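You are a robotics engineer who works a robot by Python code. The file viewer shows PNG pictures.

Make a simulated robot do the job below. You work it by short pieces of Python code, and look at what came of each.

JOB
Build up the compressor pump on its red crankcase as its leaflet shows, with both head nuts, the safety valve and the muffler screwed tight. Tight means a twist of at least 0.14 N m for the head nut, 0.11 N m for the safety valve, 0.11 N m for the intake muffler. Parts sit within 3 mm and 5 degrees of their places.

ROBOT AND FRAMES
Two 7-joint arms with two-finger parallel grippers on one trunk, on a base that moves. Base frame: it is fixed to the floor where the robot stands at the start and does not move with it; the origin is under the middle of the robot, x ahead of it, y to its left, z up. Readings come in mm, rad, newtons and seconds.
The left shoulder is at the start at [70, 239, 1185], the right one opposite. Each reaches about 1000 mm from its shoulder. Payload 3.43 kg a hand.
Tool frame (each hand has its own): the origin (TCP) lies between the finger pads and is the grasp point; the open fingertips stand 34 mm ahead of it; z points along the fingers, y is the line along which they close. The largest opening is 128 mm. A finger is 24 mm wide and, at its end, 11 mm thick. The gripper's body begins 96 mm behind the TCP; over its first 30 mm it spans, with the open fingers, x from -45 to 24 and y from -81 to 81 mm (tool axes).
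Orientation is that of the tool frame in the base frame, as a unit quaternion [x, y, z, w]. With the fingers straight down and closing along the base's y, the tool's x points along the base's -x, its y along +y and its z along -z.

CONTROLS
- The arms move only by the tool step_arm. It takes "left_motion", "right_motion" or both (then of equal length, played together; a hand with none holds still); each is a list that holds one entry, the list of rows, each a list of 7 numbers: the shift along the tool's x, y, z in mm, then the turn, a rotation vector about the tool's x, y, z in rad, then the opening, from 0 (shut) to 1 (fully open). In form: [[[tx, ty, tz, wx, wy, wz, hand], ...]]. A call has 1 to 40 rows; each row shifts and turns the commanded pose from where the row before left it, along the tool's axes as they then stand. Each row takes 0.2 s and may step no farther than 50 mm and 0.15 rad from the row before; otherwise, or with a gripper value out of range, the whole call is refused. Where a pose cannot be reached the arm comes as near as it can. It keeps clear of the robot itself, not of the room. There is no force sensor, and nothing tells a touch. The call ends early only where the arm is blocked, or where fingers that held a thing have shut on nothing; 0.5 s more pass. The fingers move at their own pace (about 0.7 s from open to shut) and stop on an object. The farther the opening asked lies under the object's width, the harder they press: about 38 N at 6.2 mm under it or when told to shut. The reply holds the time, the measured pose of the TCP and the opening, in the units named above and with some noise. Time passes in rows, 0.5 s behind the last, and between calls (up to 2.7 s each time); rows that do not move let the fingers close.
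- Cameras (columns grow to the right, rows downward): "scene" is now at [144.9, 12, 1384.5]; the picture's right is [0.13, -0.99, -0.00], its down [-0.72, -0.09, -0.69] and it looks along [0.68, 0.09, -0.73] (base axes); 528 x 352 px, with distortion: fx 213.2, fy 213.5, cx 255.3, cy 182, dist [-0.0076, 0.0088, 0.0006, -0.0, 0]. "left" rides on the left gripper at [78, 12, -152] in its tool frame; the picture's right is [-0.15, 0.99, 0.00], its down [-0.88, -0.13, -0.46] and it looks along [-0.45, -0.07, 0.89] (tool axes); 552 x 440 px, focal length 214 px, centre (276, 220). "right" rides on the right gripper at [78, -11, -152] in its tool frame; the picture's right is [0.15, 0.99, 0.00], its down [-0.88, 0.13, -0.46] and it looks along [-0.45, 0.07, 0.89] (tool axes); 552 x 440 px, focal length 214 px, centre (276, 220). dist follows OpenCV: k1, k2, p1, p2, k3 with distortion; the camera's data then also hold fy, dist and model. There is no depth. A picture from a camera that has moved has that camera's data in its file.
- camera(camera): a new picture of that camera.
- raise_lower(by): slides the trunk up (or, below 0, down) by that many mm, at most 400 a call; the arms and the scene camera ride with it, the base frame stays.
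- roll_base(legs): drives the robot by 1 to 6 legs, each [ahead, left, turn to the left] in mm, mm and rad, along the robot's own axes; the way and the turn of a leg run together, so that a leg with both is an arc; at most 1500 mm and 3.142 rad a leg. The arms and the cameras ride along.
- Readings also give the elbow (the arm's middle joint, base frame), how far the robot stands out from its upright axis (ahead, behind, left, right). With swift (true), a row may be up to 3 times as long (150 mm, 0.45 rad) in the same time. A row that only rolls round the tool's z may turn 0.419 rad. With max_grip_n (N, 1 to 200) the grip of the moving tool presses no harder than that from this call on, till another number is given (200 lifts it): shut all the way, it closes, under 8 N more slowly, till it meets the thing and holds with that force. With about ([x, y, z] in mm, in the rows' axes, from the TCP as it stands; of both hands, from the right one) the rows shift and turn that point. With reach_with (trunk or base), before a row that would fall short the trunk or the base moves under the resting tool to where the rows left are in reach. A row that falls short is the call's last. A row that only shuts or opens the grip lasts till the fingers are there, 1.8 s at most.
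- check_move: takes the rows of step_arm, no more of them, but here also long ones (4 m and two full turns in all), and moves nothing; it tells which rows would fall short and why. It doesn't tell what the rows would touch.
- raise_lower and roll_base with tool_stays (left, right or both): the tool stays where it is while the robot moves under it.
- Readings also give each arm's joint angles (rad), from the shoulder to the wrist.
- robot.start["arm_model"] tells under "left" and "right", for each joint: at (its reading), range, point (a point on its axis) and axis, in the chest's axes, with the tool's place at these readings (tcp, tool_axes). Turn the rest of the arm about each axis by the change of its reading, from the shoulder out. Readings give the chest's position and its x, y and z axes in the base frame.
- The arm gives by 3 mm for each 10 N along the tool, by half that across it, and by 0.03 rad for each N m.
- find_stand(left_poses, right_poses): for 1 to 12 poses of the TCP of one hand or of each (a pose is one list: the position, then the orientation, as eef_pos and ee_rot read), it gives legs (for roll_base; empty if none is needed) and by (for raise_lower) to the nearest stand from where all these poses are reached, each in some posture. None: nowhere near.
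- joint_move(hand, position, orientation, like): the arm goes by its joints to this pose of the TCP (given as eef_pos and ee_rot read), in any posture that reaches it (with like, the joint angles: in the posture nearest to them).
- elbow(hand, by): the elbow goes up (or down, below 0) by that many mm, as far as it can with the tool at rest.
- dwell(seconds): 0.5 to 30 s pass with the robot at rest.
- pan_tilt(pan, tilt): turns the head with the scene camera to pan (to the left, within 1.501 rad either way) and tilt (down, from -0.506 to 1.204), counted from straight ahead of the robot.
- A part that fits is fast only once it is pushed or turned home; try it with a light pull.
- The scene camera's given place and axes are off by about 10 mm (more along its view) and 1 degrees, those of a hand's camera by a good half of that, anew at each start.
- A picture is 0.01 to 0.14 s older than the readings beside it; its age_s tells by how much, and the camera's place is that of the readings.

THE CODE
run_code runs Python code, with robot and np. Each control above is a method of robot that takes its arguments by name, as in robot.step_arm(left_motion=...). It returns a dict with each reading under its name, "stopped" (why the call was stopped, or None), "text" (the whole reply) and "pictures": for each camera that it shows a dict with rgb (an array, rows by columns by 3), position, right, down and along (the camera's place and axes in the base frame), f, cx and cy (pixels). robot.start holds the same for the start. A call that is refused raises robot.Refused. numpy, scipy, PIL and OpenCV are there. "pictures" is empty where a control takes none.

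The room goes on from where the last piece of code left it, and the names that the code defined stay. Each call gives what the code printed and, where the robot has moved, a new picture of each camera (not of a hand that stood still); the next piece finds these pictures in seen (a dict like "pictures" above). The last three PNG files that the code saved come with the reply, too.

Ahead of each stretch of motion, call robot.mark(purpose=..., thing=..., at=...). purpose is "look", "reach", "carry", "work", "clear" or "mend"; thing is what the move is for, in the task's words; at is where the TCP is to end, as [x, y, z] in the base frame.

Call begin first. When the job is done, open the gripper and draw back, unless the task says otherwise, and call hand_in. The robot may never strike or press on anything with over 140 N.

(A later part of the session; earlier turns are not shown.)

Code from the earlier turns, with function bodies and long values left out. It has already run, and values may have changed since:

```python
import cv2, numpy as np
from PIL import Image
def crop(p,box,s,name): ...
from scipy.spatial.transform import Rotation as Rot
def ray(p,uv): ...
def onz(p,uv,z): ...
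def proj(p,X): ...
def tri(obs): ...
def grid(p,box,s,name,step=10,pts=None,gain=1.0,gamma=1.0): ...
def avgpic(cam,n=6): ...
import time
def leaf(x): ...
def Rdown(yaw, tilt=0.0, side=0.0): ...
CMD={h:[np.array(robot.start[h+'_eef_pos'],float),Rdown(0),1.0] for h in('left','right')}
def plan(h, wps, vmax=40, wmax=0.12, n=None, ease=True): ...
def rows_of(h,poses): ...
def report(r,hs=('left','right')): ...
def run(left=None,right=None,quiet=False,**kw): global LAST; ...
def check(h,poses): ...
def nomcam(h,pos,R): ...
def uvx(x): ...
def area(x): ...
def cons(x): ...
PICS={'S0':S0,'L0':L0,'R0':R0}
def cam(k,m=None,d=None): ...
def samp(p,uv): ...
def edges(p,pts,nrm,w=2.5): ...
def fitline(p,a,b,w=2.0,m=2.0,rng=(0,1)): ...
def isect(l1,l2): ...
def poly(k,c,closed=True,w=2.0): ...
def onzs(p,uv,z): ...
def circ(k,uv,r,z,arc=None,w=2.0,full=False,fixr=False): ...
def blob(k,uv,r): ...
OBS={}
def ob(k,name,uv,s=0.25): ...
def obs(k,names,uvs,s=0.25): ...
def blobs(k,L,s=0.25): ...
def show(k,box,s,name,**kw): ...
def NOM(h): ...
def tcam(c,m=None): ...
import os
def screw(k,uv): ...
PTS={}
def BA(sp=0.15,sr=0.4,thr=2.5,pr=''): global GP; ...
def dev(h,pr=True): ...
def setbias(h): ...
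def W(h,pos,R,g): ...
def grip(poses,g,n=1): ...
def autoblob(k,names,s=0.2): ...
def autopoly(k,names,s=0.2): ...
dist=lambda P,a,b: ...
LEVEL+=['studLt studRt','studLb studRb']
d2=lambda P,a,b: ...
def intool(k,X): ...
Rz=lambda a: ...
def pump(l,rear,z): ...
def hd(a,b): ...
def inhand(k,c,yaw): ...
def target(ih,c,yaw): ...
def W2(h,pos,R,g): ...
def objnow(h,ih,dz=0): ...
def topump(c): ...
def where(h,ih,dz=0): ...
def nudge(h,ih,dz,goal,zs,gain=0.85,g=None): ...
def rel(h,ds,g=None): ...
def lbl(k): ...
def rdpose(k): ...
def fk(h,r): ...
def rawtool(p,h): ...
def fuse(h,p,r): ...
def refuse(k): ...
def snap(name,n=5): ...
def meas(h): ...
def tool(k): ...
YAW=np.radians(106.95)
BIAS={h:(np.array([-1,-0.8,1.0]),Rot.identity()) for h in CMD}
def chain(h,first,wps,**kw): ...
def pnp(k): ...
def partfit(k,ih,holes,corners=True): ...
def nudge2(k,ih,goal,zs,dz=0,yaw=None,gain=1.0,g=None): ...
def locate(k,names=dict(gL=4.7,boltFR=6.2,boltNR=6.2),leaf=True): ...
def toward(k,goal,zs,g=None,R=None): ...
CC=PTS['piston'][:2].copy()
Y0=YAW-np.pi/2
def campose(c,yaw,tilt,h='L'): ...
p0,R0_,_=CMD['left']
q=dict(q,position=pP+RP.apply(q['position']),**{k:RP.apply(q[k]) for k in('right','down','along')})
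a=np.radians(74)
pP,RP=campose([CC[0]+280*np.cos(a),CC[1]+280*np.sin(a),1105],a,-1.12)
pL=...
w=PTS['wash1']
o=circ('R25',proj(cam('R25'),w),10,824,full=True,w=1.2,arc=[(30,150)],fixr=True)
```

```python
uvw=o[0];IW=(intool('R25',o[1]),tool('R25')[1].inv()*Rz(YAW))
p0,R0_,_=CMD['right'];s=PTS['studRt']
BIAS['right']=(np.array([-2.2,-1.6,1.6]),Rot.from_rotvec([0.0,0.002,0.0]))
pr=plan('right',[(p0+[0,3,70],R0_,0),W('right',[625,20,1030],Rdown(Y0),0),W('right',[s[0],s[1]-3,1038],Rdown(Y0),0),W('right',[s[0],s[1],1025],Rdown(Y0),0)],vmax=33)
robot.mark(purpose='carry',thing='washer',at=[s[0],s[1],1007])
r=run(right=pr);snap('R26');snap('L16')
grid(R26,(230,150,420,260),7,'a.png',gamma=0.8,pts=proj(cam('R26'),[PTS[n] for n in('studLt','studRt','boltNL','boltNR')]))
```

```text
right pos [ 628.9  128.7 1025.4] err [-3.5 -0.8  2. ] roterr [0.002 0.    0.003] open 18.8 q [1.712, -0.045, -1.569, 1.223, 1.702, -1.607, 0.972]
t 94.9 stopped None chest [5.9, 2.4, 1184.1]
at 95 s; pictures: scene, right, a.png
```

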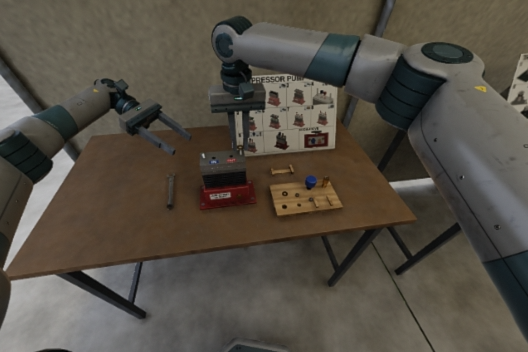

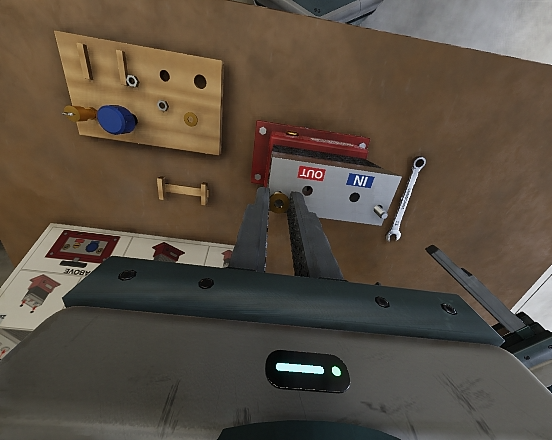

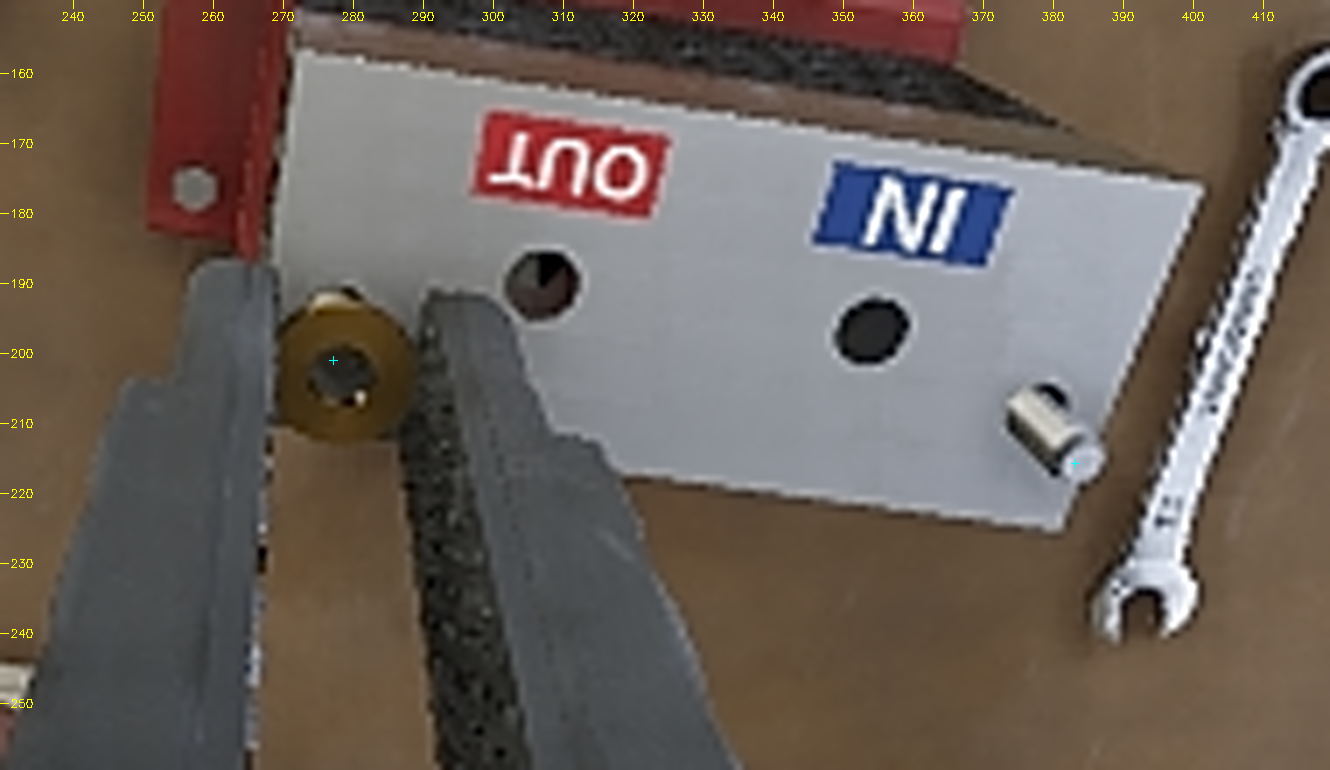

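```python
for n,(l,rr) in dict(pIn=(25,0),pOut=(-25,0),pFL=(65,28),pFR=(-65,28),pNL=(65,-28),pNR=(-65,-28)).items(): PTS[n]=pump(l-0.2,rr-0.9,973)
LEVEL.append('pIn pOut pFL pFR pNL pNR')
autoblob('R26',dict(thB=8.9,thR=6.9,boltNR=6.2,boltFR=6.2,pIn=5,pOut=5));ob('R26','studLt',circ('R26',(384.2,215.4),3,988.1,w=0.7),0.25)
obs('R26','pNR pNL pFL',poly('R26',[(269,183),(271.5,157),(401.3,176),(381,225),(322,218)],False),0.3)
autopoly('L15','pFL pFR pNR pNL',0.4);blobs('L15',[('pOut',(265.3,102.3),4.5)],0.3);ob('L15','pIn',(288,114.2),0.3);ob('L15','boltFL',(300.3,234),0.5)
ob('L14','studLt',circ('L14',(275.3,271),3.1,988.1,w=0.7),0.25)
for k in('R9','R19','R20','R21','R22','L11','L12','L13','L5','R25','R16'):
    for key in[x for x in OBS if x[0]==k]: OBS.pop(key)
t0=time.time();BA(pr='studLt studRt pIn pOut piston wash2 nut1 nut2 thB');print(time.time()-t0)
print(circ('R26',uvw,10,tool('R26')[0][2]-28.2,w=1.2,arc=[(30,150)],fixr=True)-uvw)
print([(n,topump(PTS[n]).round(2)) for n in 'studLt studRt pIn pOut'.split()])
x=nudge2('R26',IW,PTS['studRt'],[0],dz=-2.3)
```

```text
R26 thB [0.53 0.1 ]; R26 thR [0.73 0.24]; R26 boltNR [ 0.45 -0.09]; R26 boltFR [ 0.52 -0.1 ]; R26 pIn [ 0.63 -0.15]; R26 pOut [0.59 0.04]; 
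L15 pFL pFR pNR pNL [[-0.74, -0.15], [-1.08, -0.19], [-0.56, -0.17], [-0.46, -0.31]]
chi2 192 dof 535
S [  0.84   3.99   5.52  -4.64  -9.18 -17.26] [1.1  1.63 0.64 1.99 1.17 0.79]
L [-1.4   3.6  10.31  6.8  -3.6  -0.23] [0.11 0.24 0.48 0.74 0.6  0.54]
R [-3.72  4.76 -1.78  9.33  7.61  1.59] [0.14 0.24 0.47 0.68 0.56 0.49]
GP [  11.67    0.46   33.51   23.03   29.08   52.98 -104.61]
off: [('L0', 'piston', [-0.2, 0.7]), ('L6', 'studRt', [0.2, 1.2]), ('R0', 'nut1', [0.0, 1.0])]
studLt [598.7 231.2 988.5] [0.19 0.23 0.57]
studRt [630.2 127.9 988.6] [0.15 0.2  0.58]
pIn [597.8 200.1 973.2] [0.27 0.38 0.48]
pOut [612.5 152.4 973.2] [0.28 0.32 0.48]
piston [605.8 176.9 910.8] [0.17 0.21 0.67]
wash2 [626.8 -20.8 816.5] [0.2  0.24 0.59]
nut1 [ 613.3 -107.3  821.1] [0.18 0.21 0.74]
nut2 [625.9 -62.  820.8] [0.18 0.2  0.57]
thB [573.1 -21.8 814.3] [0.18 0.19 0.54]
6.294963836669922
[0.4128 0.1186]
[('studLt', array([ 54.01,   8.96, 988.51])), ('studRt', array([-54.  ,   9.02, 988.56])), ('pIn', array([ 24.54,  -0.93, 973.21])), ('pOut', array([-25.34,  -0.76, 973.19]))]
nudge [1.12 0.31] 0 z 994.95
at 95 s; pictures: none, as the robot has not moved
```

```python
HEADF=dict(thB=8.9,thR=6.9,boltNR=6.2,pIn=5,pOut=5)
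r=run(right=nudge2('R26',IW,PTS['studRt'],[992,990],dz=-2.3,gain=0.85),quiet=True);snap('R27');locate('R27',HEADF,False)
x=nudge2('R27',IW,PTS['studRt'],[0],dz=-2.3)
grid(R27,(255,180,305,225),18,'a.png',gamma=0.6,pts=[proj(cam('R27'),PTS['studRt']),uvw])
```

```text
nudge [0.95 0.26] 0 z 994.95
R27 thB [0.51 0.31]; R27 thR [0.71 0.42]; R27 boltNR [0.25 0.17]; R27 pIn [0.53 0.1 ]; R27 pOut [0.54 0.1 ]; 
pnp R27 [-0.48 -0.03 -0.3   0.33 -0.42  0.1 ] {'thB': [0.0, -0.0], 'thR': [-0.1, -0.1], 'boltNR': [0.1, 0.0], 'pIn': [-0.1, 0.0], 'pOut': [-0.0, 0.0]}
nudge [-0.45 -0.23] 0 z 989.87
at 96 s; pictures: scene, right, a.png
```

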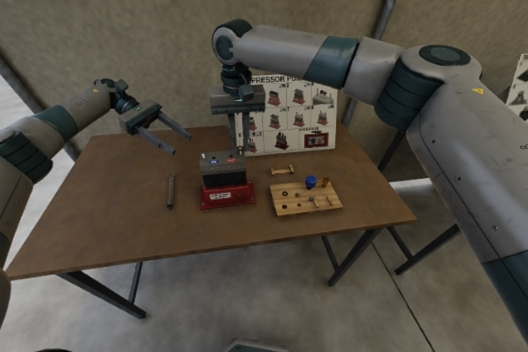

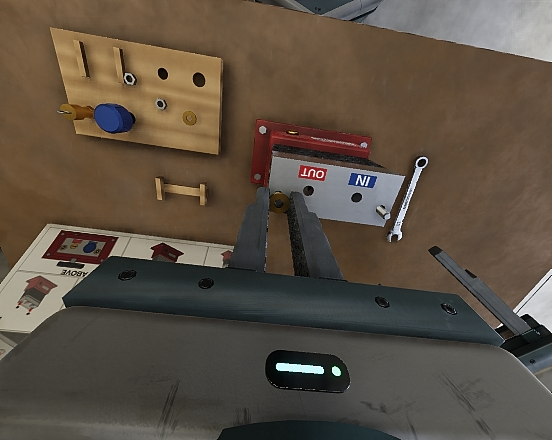

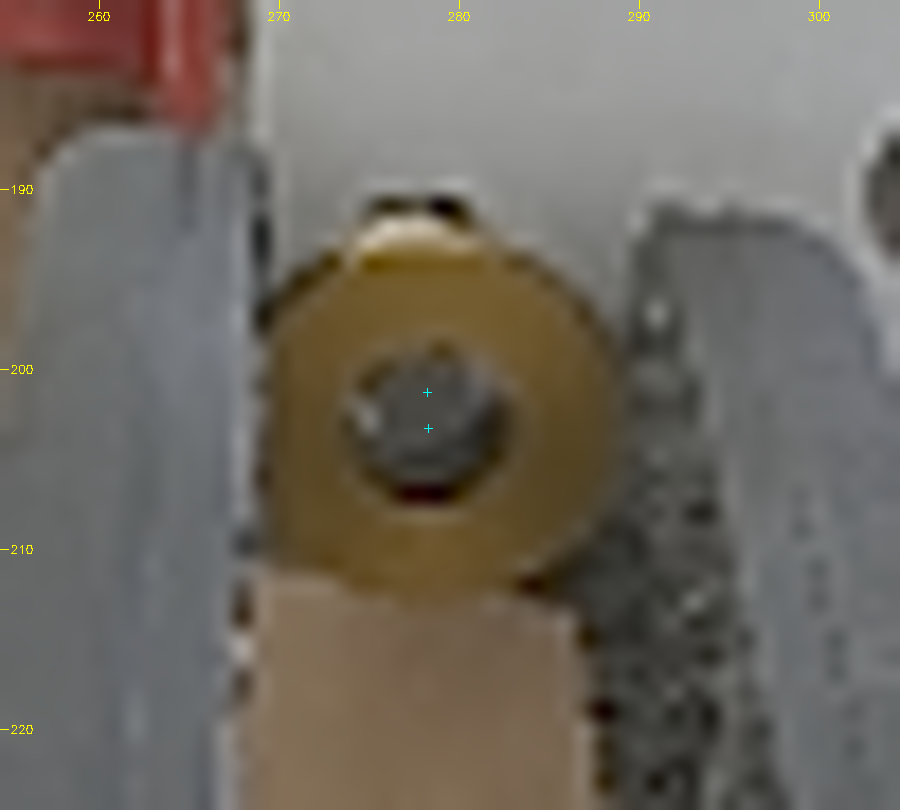

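```python
r=run(right=nudge2('R27',IW,PTS['studRt'],[988.5,986,982,978.5,977],dz=-2.3,gain=0.8),quiet=True);snap('R28');snap('L17');dev('right')
def two(kr,kl,box=(220,60,320,140),name='a.png',rbox=(250,175,310,235)):
    grid(PICS[kr],rbox,int(720/(rbox[3]-rbox[1])),'t.png',gamma=0.65);a=np.array(Image.open('t.png'))
    grid(PICS[kl],box,int(720/(box[3]-box[1])),'t.png',gamma=0.8);b=np.array(Image.open('t.png'));os.remove('t.png');n=min(len(a),len(b))
    Image.fromarray(np.hstack([a[:n],b[:n]])).save(name)
two('R28','L17')
```

```text
nudge [-0.36 -0.18] 0 z 989.87
right true [ 630.26  128.56 1007.74] ypr [ 0.299  -0.0017  0.0028] dev [-2.77 -0.99  2.16] [0.0032 0.0012 0.0031] dev-bias [-0.57  0.61  0.56]
at 97 s; pictures: scene, right, a.png
```

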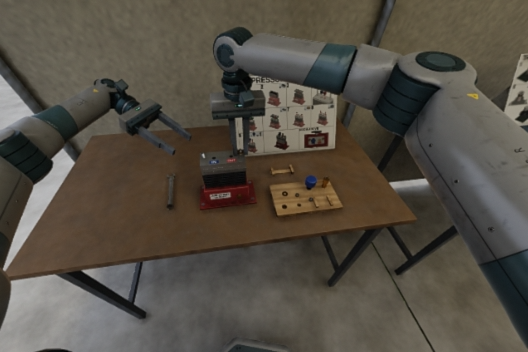

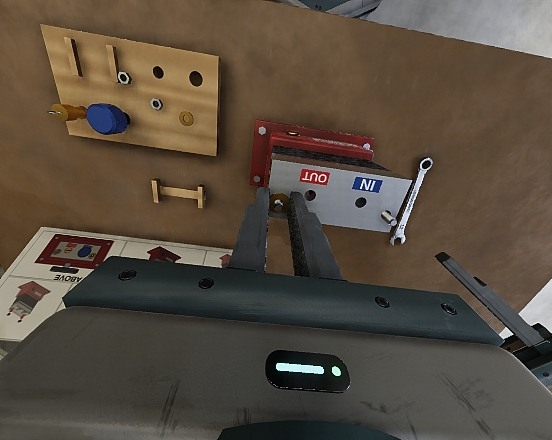

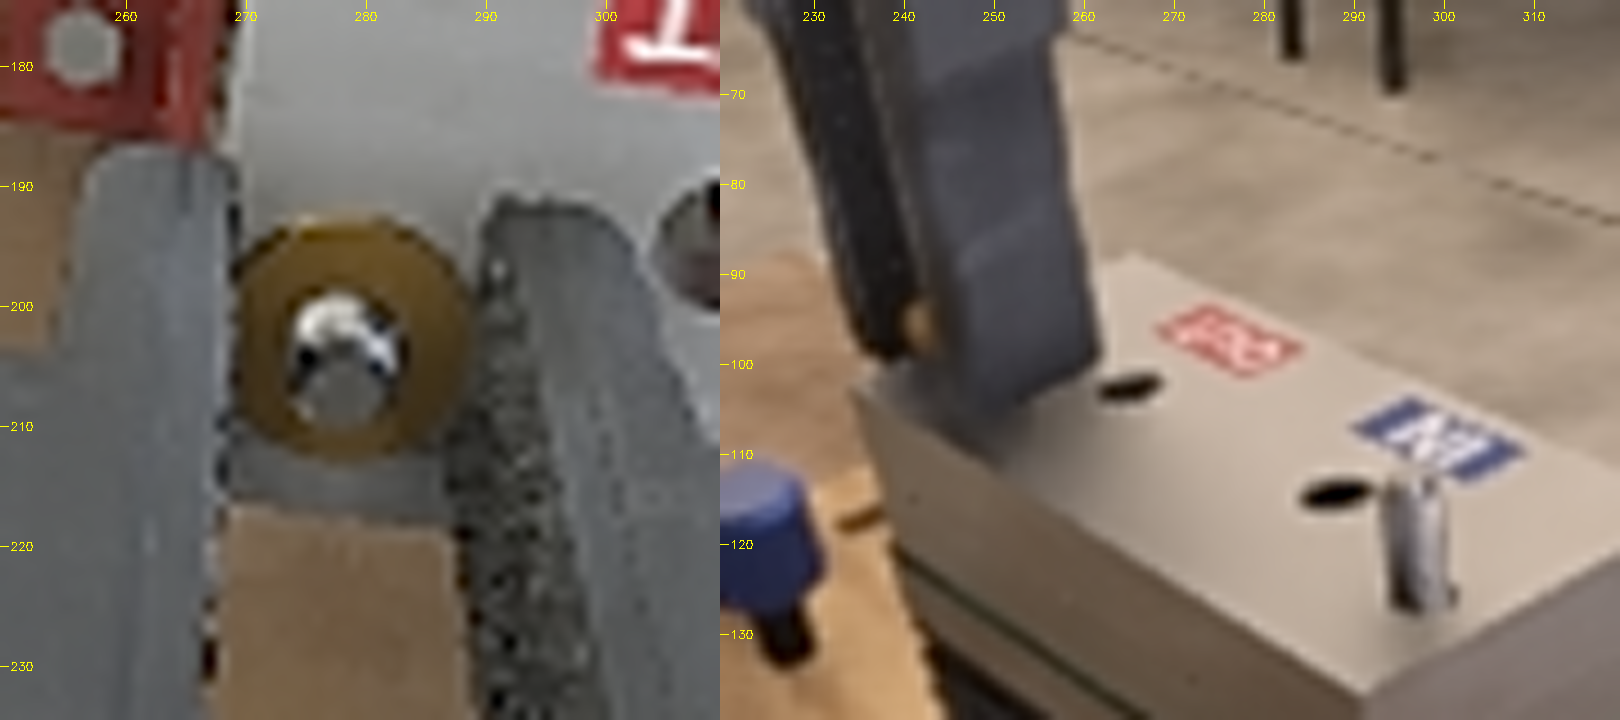

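```python
p0,R0_,_=CMD['right'];w=PTS['wash2']
robot.mark(purpose='clear',thing='washer',at=(p0+[0,0,30]).tolist())
run(right=[(p0,R0_,0.23)],quiet=True)
robot.mark(purpose='reach',thing='second washer',at=[w[0],w[1],848])
pr=plan('right',[(p0+[0,0,27],R0_,0.23),(p0+[0,-85,25],R0_,0.23),W('right',[w[0],w[1],945],Rdown(Y0),0.23),W('right',[w[0],w[1],857],Rdown(Y0),0.23)],vmax=28)
r=run(right=pr);snap('R29');snap('L18');dev('right')
locate('R29',dict(thB=8.9,thR=6.9,nut1=4,boltNR=6.2),False);print(tool('R29')[0]-w)
two('R29','L18')
```

```text
right pos [627.  -21.7 858.7] err [-2.  -2.5  3.3] roterr [0.002 0.004 0.003] open 29.2 q [1.492, 0.288, -1.693, 1.538, 1.497, -1.422, 0.96]
t 100.9 stopped None chest [5.1, 2.2, 1184.9]
right true [626.79 -21.32 858.83] ypr [0.2997 0.0008 0.0011] dev [-2.18 -2.15  3.43] [0.0009 0.0031 0.0038] dev-bias [ 0.02 -0.55  1.83]
R29 thB [-0.35  0.21]; R29 thR [-0.37  0.28]; R29 nut1 [-0.23  0.5 ]; R29 boltNR [-0.47 -0.07]; 
pnp R29 [ 0.27 -0.12 -0.3   0.01  0.09  0.42] {'thB': [-0.0, 0.0], 'thR': [0.1, 0.0], 'nut1': [-0.0, -0.2], 'boltNR': [0.0, 0.2]}
[-0.3263 -0.3929 42.5472]
at 101 s; pictures: scene, right, a.png
```

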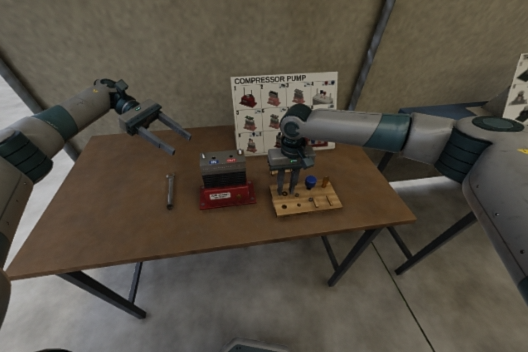

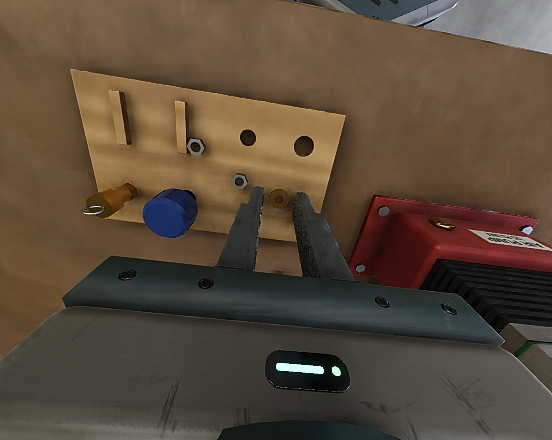

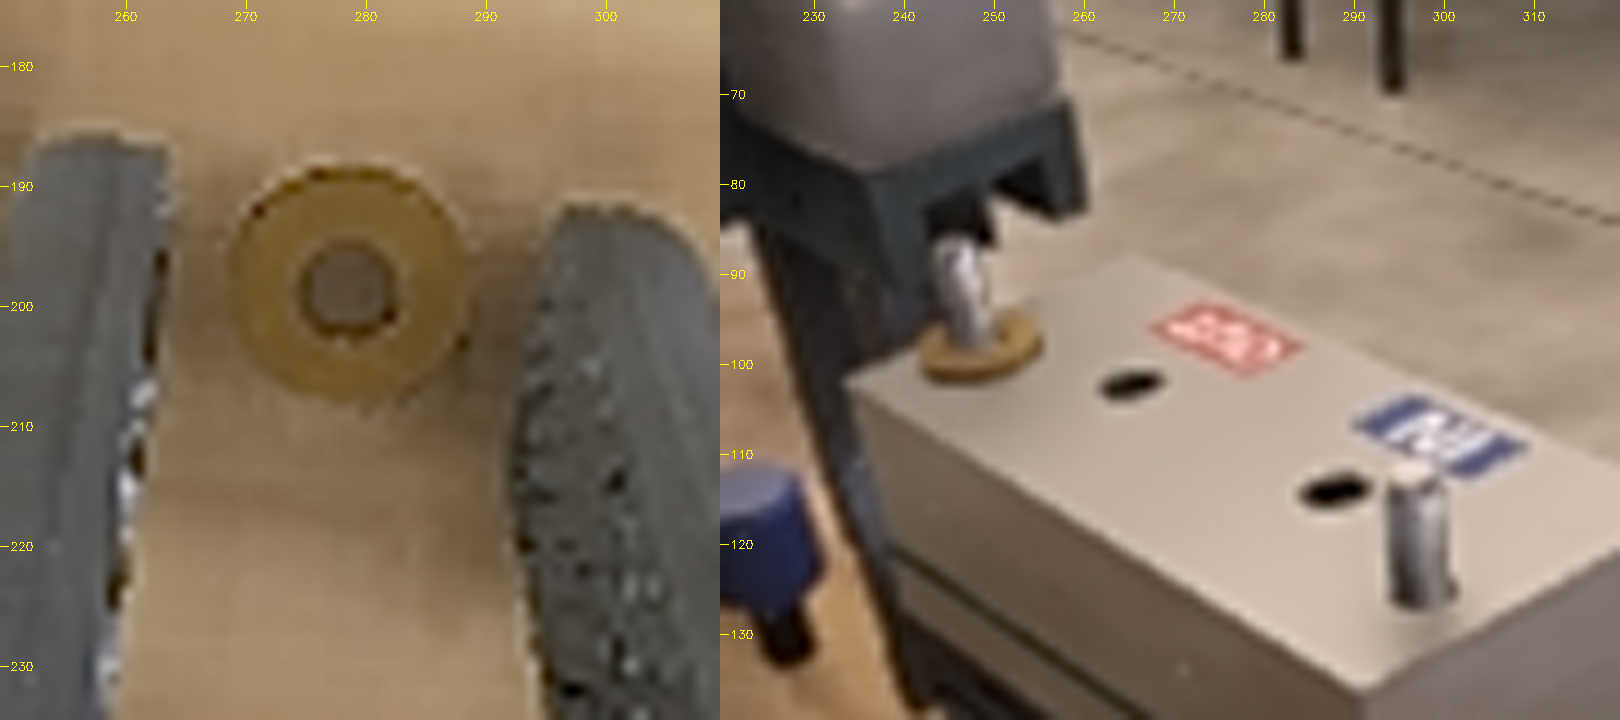

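```python
TRAYF=dict(thB=8.9,thR=6.9,nut1=4,boltNR=6.2)
r=run(right=toward('R29',w,[851,846.8]),quiet=True);snap('R30');dev('right');locate('R30',TRAYF,False);t=tool('R30')[0];print(t,t-w)
if t[2]<848.7:
    r=run(right=rel('right',[(0,0,0)],0));snap('R31');locate('R31',TRAYF,False)
    o=circ('R31',proj(cam('R31'),w),4.4,816.6,full=True,w=1.2);print(o,intool('R31',o[1]))
    grid(R31,(245,170,315,240),12,'a.png',gamma=0.7,pts=proj(cam('R31'),w))
```

```text
toward [0.33 0.39] 859.05
right true [626.22 -20.13 850.31] ypr [ 0.2983 -0.0015  0.0008] dev [-3.07 -1.35  7.15] [0.0012 0.0008 0.0024] dev-bias [-0.87  0.25  5.55]
R30 thB [ 0.91 -0.3 ]; R30 thR [ 0.85 -0.26]; R30 nut1 [0.94 0.01]; R30 boltNR [ 0.83 -0.19]; 
pnp R30 [-0.68  0.13  0.05 -0.08 -0.37  0.16] {'thB': [-0.0, 0.1], 'thR': [0.0, 0.1], 'nut1': [-0.1, -0.2], 'boltNR': [-0.0, 0.0]}
[626.6788 -20.7389 850.3321] [-0.0879  0.037  33.8336]
at 102 s; pictures: scene, right
```

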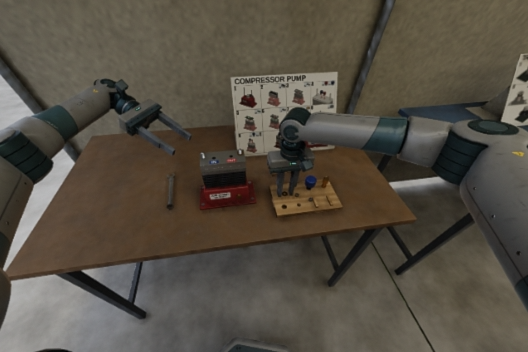

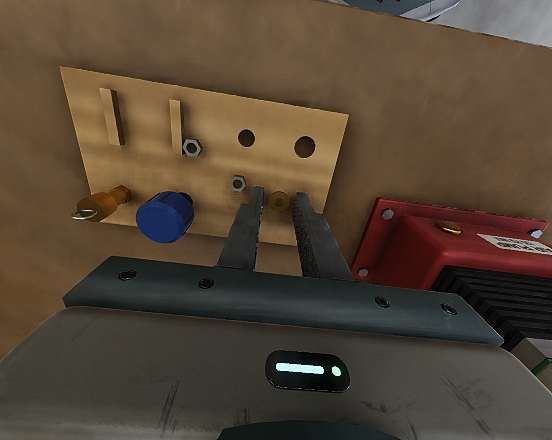

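```python
r=run(right=grip(rel('right',[(0,0,3.0)]),0));snap('R31');dev('right');locate('R31',TRAYF,False)
o=circ('R31',proj(cam('R31'),w),4.4,817,full=True,w=1.2);print(o,intool('R31',o[1]),tool('R31')[0])
grid(R31,(225,160,325,240),11,'a.png',gamma=0.7,pts=proj(cam('R31'),w))
```

```text
right pos [626.2 -19.9 850.7] err [-3.1 -1.1  4.5] roterr [-0.     0.004  0.005] open 18.8 q [1.48, 0.281, -1.695, 1.525, 1.487, -1.415, 0.956]
t 102.5 stopped None chest [4.7, 2.0, 1185.3]
right true [626.95 -19.66 850.76] ypr [0.3006 0.0012 0.0004] dev [-2.34 -0.88  4.61] [0.     0.0032 0.0048] dev-bias [-0.14  0.72  3.01]
R31 thB [0.23 0.48]; R31 thR [0.13 0.53]; R31 nut1 [0.16 0.84]; R31 boltNR [0.43 0.3 ]; 
pnp R31 [-0.16 -0.46  0.11  0.14 -0.3   0.48] {'thB': [0.0, 0.0], 'thR': [0.1, 0.0], 'nut1': [0.0, -0.2], 'boltNR': [-0.1, 0.1]}
(array([278.0794, 201.6935]), array([627.1327, -20.0215, 817.    ]), np.float64(4.390894147488662), np.float64(0.09885168798010735)) [-0.4607 -0.1471 33.4389] [626.6945 -20.014  850.4396]
at 103 s; pictures: scene, right, a.png
```

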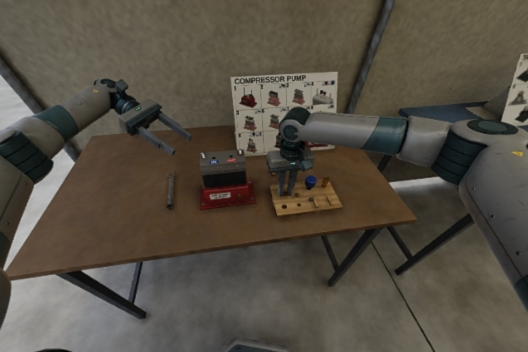

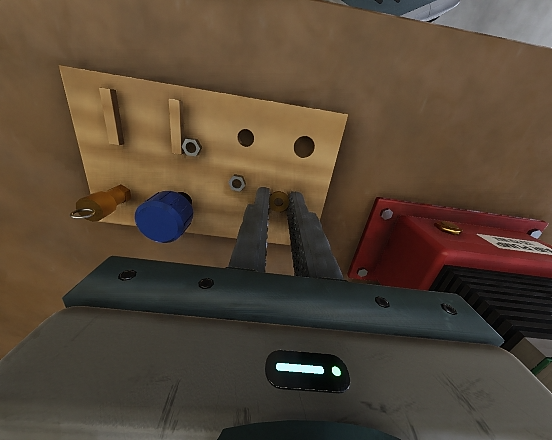

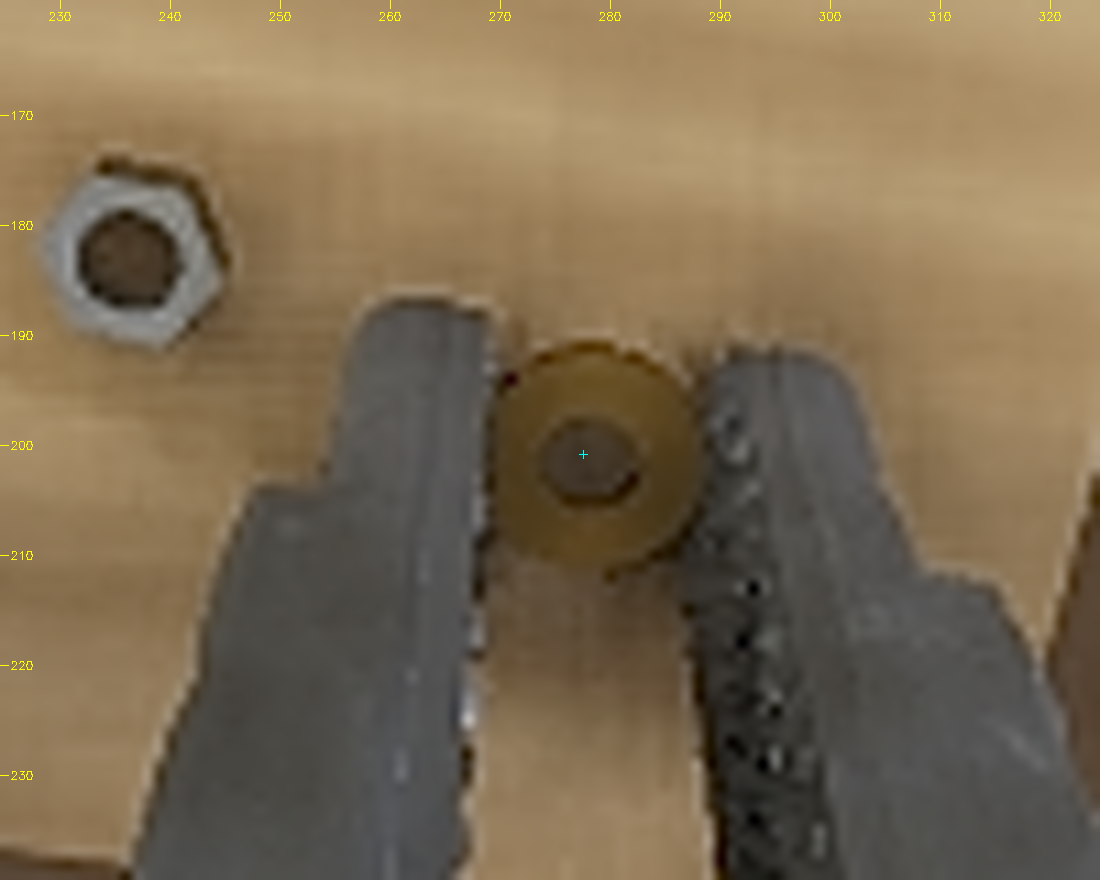

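```python
uvw=o[0];IW=(intool('R31',onz(cam('R31'),uvw,817.5)),tool('R31')[1].inv()*Rz(YAW));s=PTS['studLt']
robot.mark(purpose='carry',thing='second washer',at=[s[0],s[1],1008])
r=run(right=rel('right',[(0,0,5),(0,0,16)]),quiet=True);snap('R32');e=circ('R32',uvw,4.4,tool('R32')[0][2]-33,w=1.2)-uvw;print(e,r['right_opening'])
if np.abs(e).max()<0.6 and r['right_opening']>18:
    p0,R0_,_=CMD['right']
    pr=plan('right',[(p0+[0,15,100],R0_,0),W('right',pump(-90,0,1040),Rdown(Y0),0),W('right',[s[0]+1,s[1]-4,1040],Rdown(Y0),0),W('right',[s[0],s[1],1028],Rdown(Y0),0)],vmax=30)
    c=check('right',pr)
    if 'every row' in c['text']:
        r=run(right=pr);snap('R33');snap('L19');locate('R33',dict(thB=8.9,boltNR=6.2,boltNL=6.2,pOut=5),False)
        x=nudge2('R33',IW,s,[0],dz=-2.3);two('R33','L19')
```

```text
[ 0.1397 -0.6849] 18.7
at 104 s; pictures: scene, right
```

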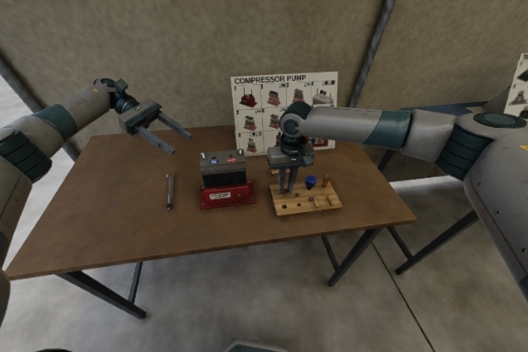

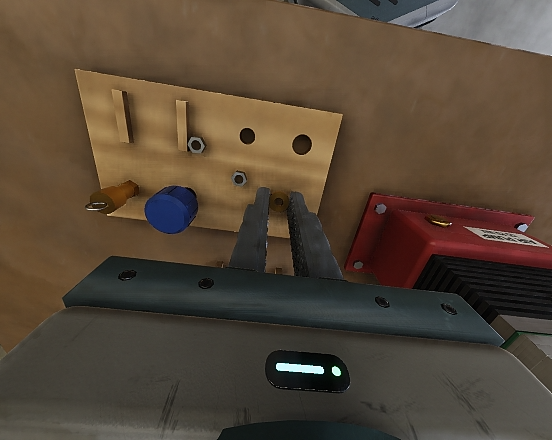

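```python
def pair(ks,box=(258,182,300,222),name='a.png',gamma=0.6,H=640):
    L=[]
    for k in ks:
        grid(PICS[k],box,int(H/(box[3]-box[1])),'t.png',gamma=gamma);L.append(np.array(Image.open('t.png')))
    os.remove('t.png');Image.fromarray(np.hstack(L)).save(name)
pair(['R31','R32']);snap('S32');grid(S32,(265,165,305,205),16,'b.png',gamma=0.7)
for k in('R31','R32'): print(circ(k,uvw,10,tool(k)[0][2]-33,w=1.2,arc=[(40,140),(220,320)],full=True))
```

```text
(array([277.8805, 201.1918]), array([626.6026, -20.4971, 817.4396]), np.float64(10.479224037319629), np.float64(0.14952238259244144))
(array([278.9505, 201.9023]), array([626.6885, -19.5911, 831.3418]), np.float64(10.459357234080308), np.float64(0.27977179361433446))
at 104 s; pictures: a.png, b.png
```

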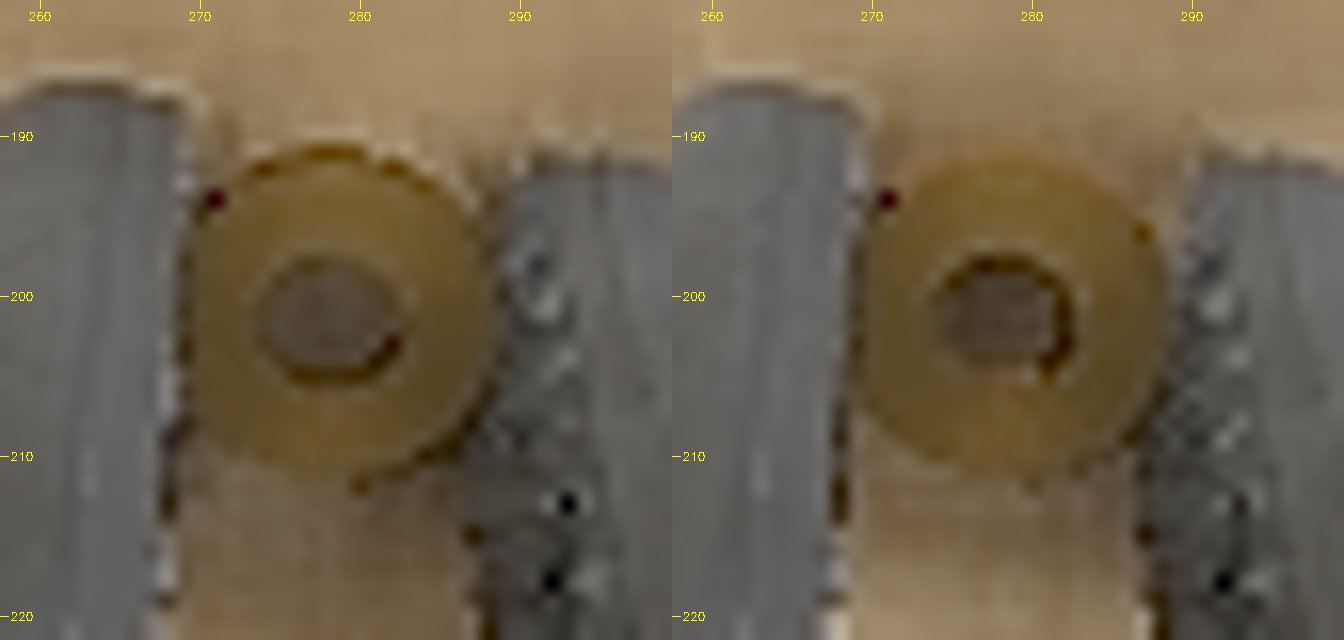

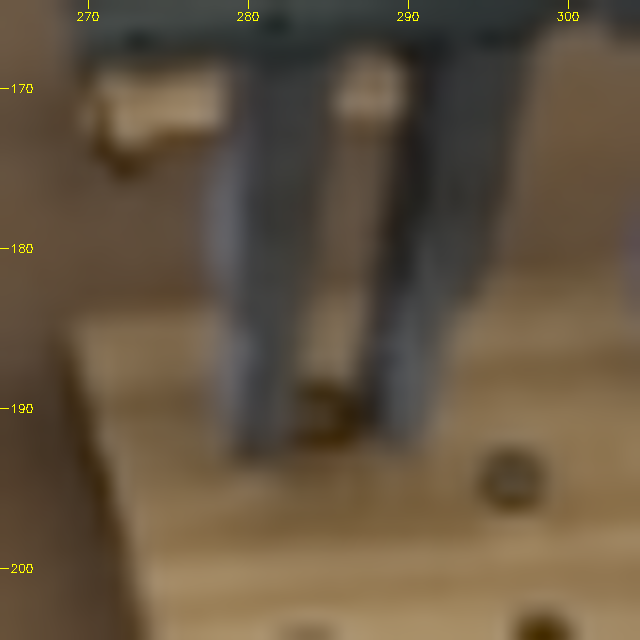

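```python
p0,R0_,_=CMD['right']
pr=plan('right',[(p0+[0,15,100],R0_,0),W('right',pump(-95,0,1042),Rdown(Y0),0),W('right',[s[0]+1,s[1]-4,1040],Rdown(Y0),0),W('right',[s[0],s[1],1028],Rdown(Y0),0)],vmax=28)
c=check('right',pr)
LEFTF=dict(thB=8.9,boltNR=6.2,boltNL=6.2,pOut=5)
if 'every row' in c['text']:
    r=run(right=pr);snap('R33');snap('L19');locate('R33',LEFTF,False)
    x=nudge2('R33',IW,s,[0],dz=-2.3);two('R33','L19',box=(250,70,350,150))
```

```text
right 16 every row is in reach
right pos [ 599.6  230.3 1026.4] err [-1.3 -2.5  0. ] roterr [0.002 0.    0.003] open 18.7 q [1.714, -0.286, -1.552, 0.997, 1.693, -1.621, 0.99]
t 107.2 stopped None chest [6.2, 3.8, 1185.0]
R33 thB [0.93 0.86]; R33 boltNR [0.52 0.16]; R33 boltNL [0.19 0.27]; R33 pOut [0.64 0.33]; 
pnp R33 [-0.26 -0.07 -0.72  0.35 -0.63  0.01] {'thB': [-0.1, -0.3], 'boltNR': [-0.0, 0.2], 'boltNL': [0.1, 0.0], 'pOut': [0.0, -0.0]}
nudge [-0.45  1.37] 0 z 992.49
at 107 s; pictures: scene, right, a.png
```

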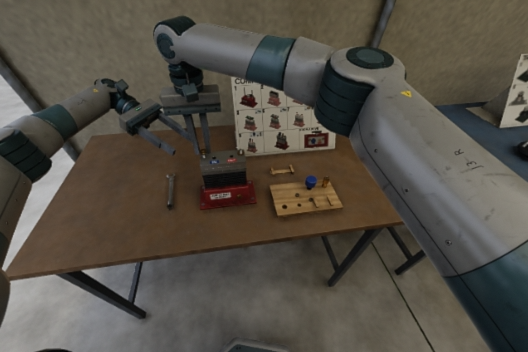

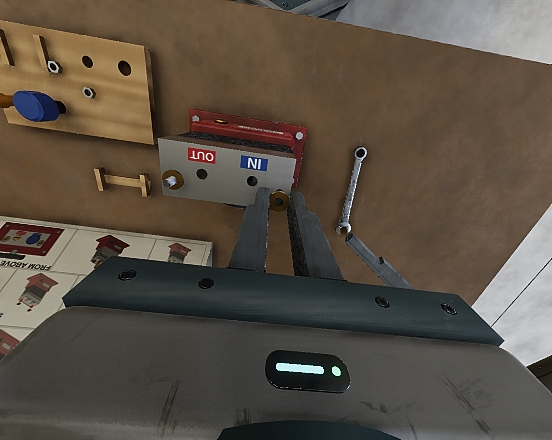

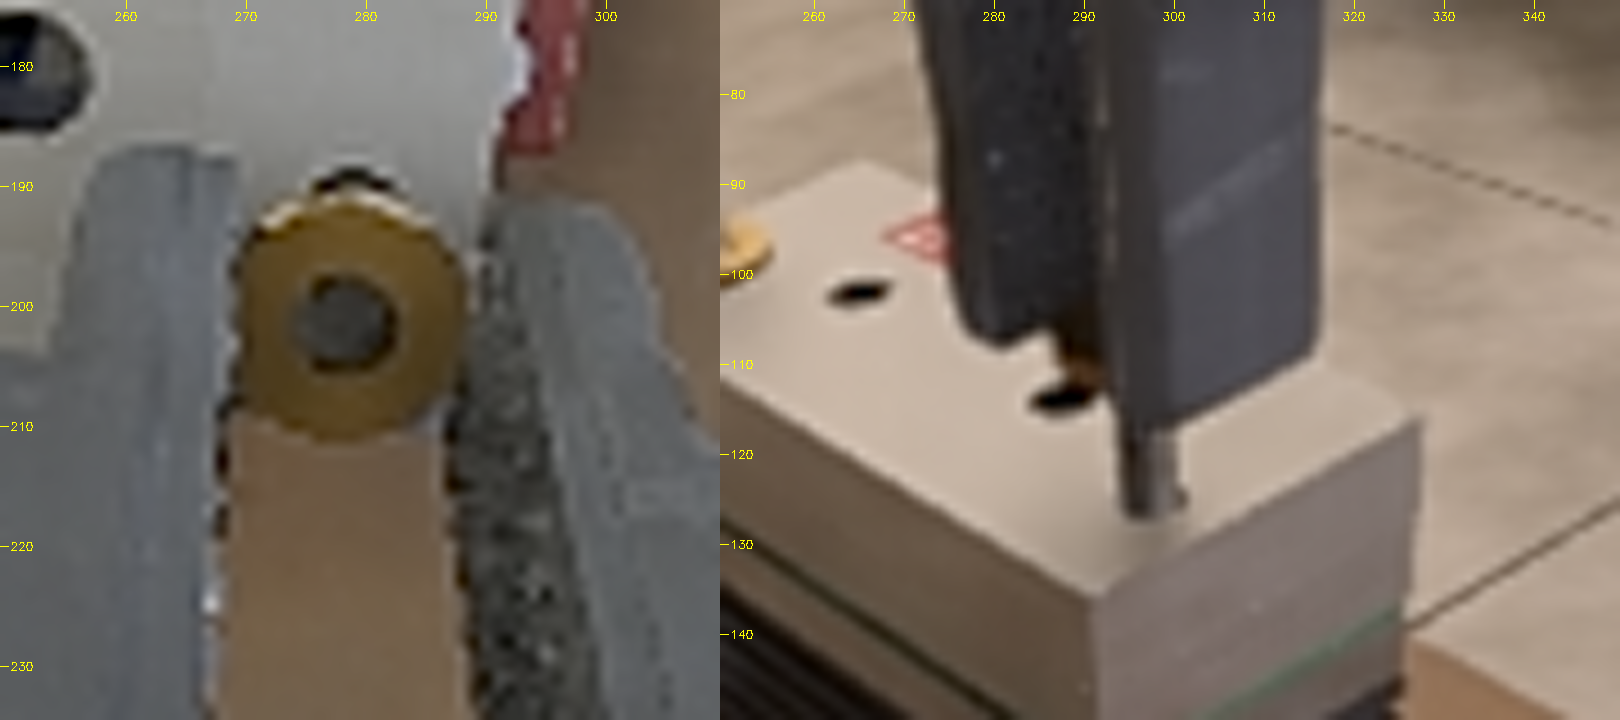

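```python
LEFTF['pIn']=5
r=run(right=nudge2('R33',IW,s,[990.2],dz=-2.3,gain=0.8),quiet=True);snap('R34');locate('R34',LEFTF,False)
x=nudge2('R34',IW,s,[0],dz=-2.3)
grid(R34,(255,180,305,225),16,'a.png',gamma=0.6,pts=[proj(cam('R34'),s),uvw])
```

```text
nudge [-0.36  1.1 ] 0 z 992.49
R34 thB [ 0.42 -0.13]; R34 boltNR [ 0.35 -0.3 ]; R34 boltNL [ 0.35 -0.3 ]; R34 pOut [ 0.36 -0.28]; R34 pIn [ 0.38 -0.36]; 
pnp R34 [-0.28  0.29 -0.04 -0.17 -0.47 -0.1 ] {'thB': [-0.1, -0.1], 'boltNR': [-0.0, 0.1], 'boltNL': [-0.1, 0.1], 'pOut': [0.1, -0.0], 'pIn': [0.0, 0.0]}
nudge [ 0.4  -0.07] 0 z 990.35
at 108 s; pictures: scene, a.png
```

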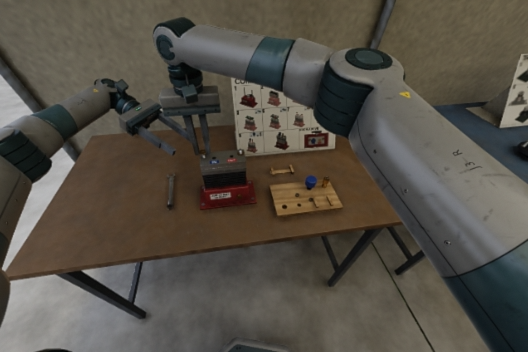

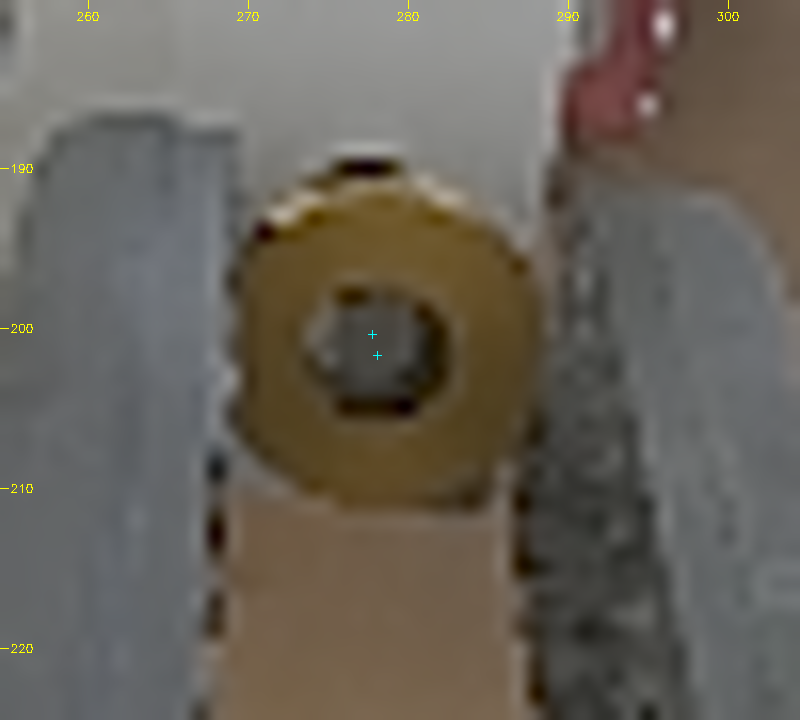

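```python
r=run(right=nudge2('R34',IW,s,[988.7,986.5,983,978,974],dz=-2.3,gain=0.7),quiet=True);snap('R35');snap('L20');dev('right')
two('R35','L20',box=(250,70,350,150))
def ortho(k,c,z,half=16,s=14):
    g=np.arange(-half,half,1/s);Yy,Xx=np.meshgrid(-g,-g)   # up = base x, left = base y
    X=np.stack([c[0]+Xx.ravel(),c[1]+Yy.ravel(),np.full(Xx.size,z)],1);p=cam(k)
    return (np.clip(samp(p,proj(p,X)).reshape(len(g),len(g),3)/255,0,1)**0.7*255).astype(np.uint8)
def hexfit(k,c,z,af=13.0):
    p=cam(k);best=[]
    for a in np.radians(np.arange(0,60,1.)):
        sc=0
        for j in range(6):
            n=np.array([np.cos(a+j*np.pi/3),np.sin(a+j*np.pi/3),0]);t=np.array([-n[1],n[0],0]);X=np.array([c[0],c[1],z])+n*af/2+np.linspace(-.27,.27,9)[:,None]*af*t
            sc+=np.linalg.norm(samp(p,proj(p,X-0.5*n))-samp(p,proj(p,X+0.5*n)),axis=1).mean()
        best.append(sc)
    return int(np.argmax(best))
rows=[]
for n in('nut1','nut2'):
    print(n,[hexfit(k,PTS[n],PTS[n][2]) for k in('R8','R14','R15','R30','R31')])
    rows.append(np.hstack([ortho(k,PTS[n],PTS[n][2],half=20,s=10) for k in('R8','R15','R31')]))
Image.fromarray(np.vstack(rows)).save('b.png')
```

```text
nudge [ 0.28 -0.05] 0 z 990.35
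right true [ 598.53  232.08 1010.11] ypr [ 0.2989 -0.0026  0.0004] dev [-2.25 -1.73  2.35] [ 0.0012 -0.0004  0.0031] dev-bias [-0.05 -0.13  0.75]
nut1 [20, 20, 20, 19, 20]
nut2 [12, 13, 14, 12, 13]
at 109 s; pictures: scene, right, a.png, b.png
```

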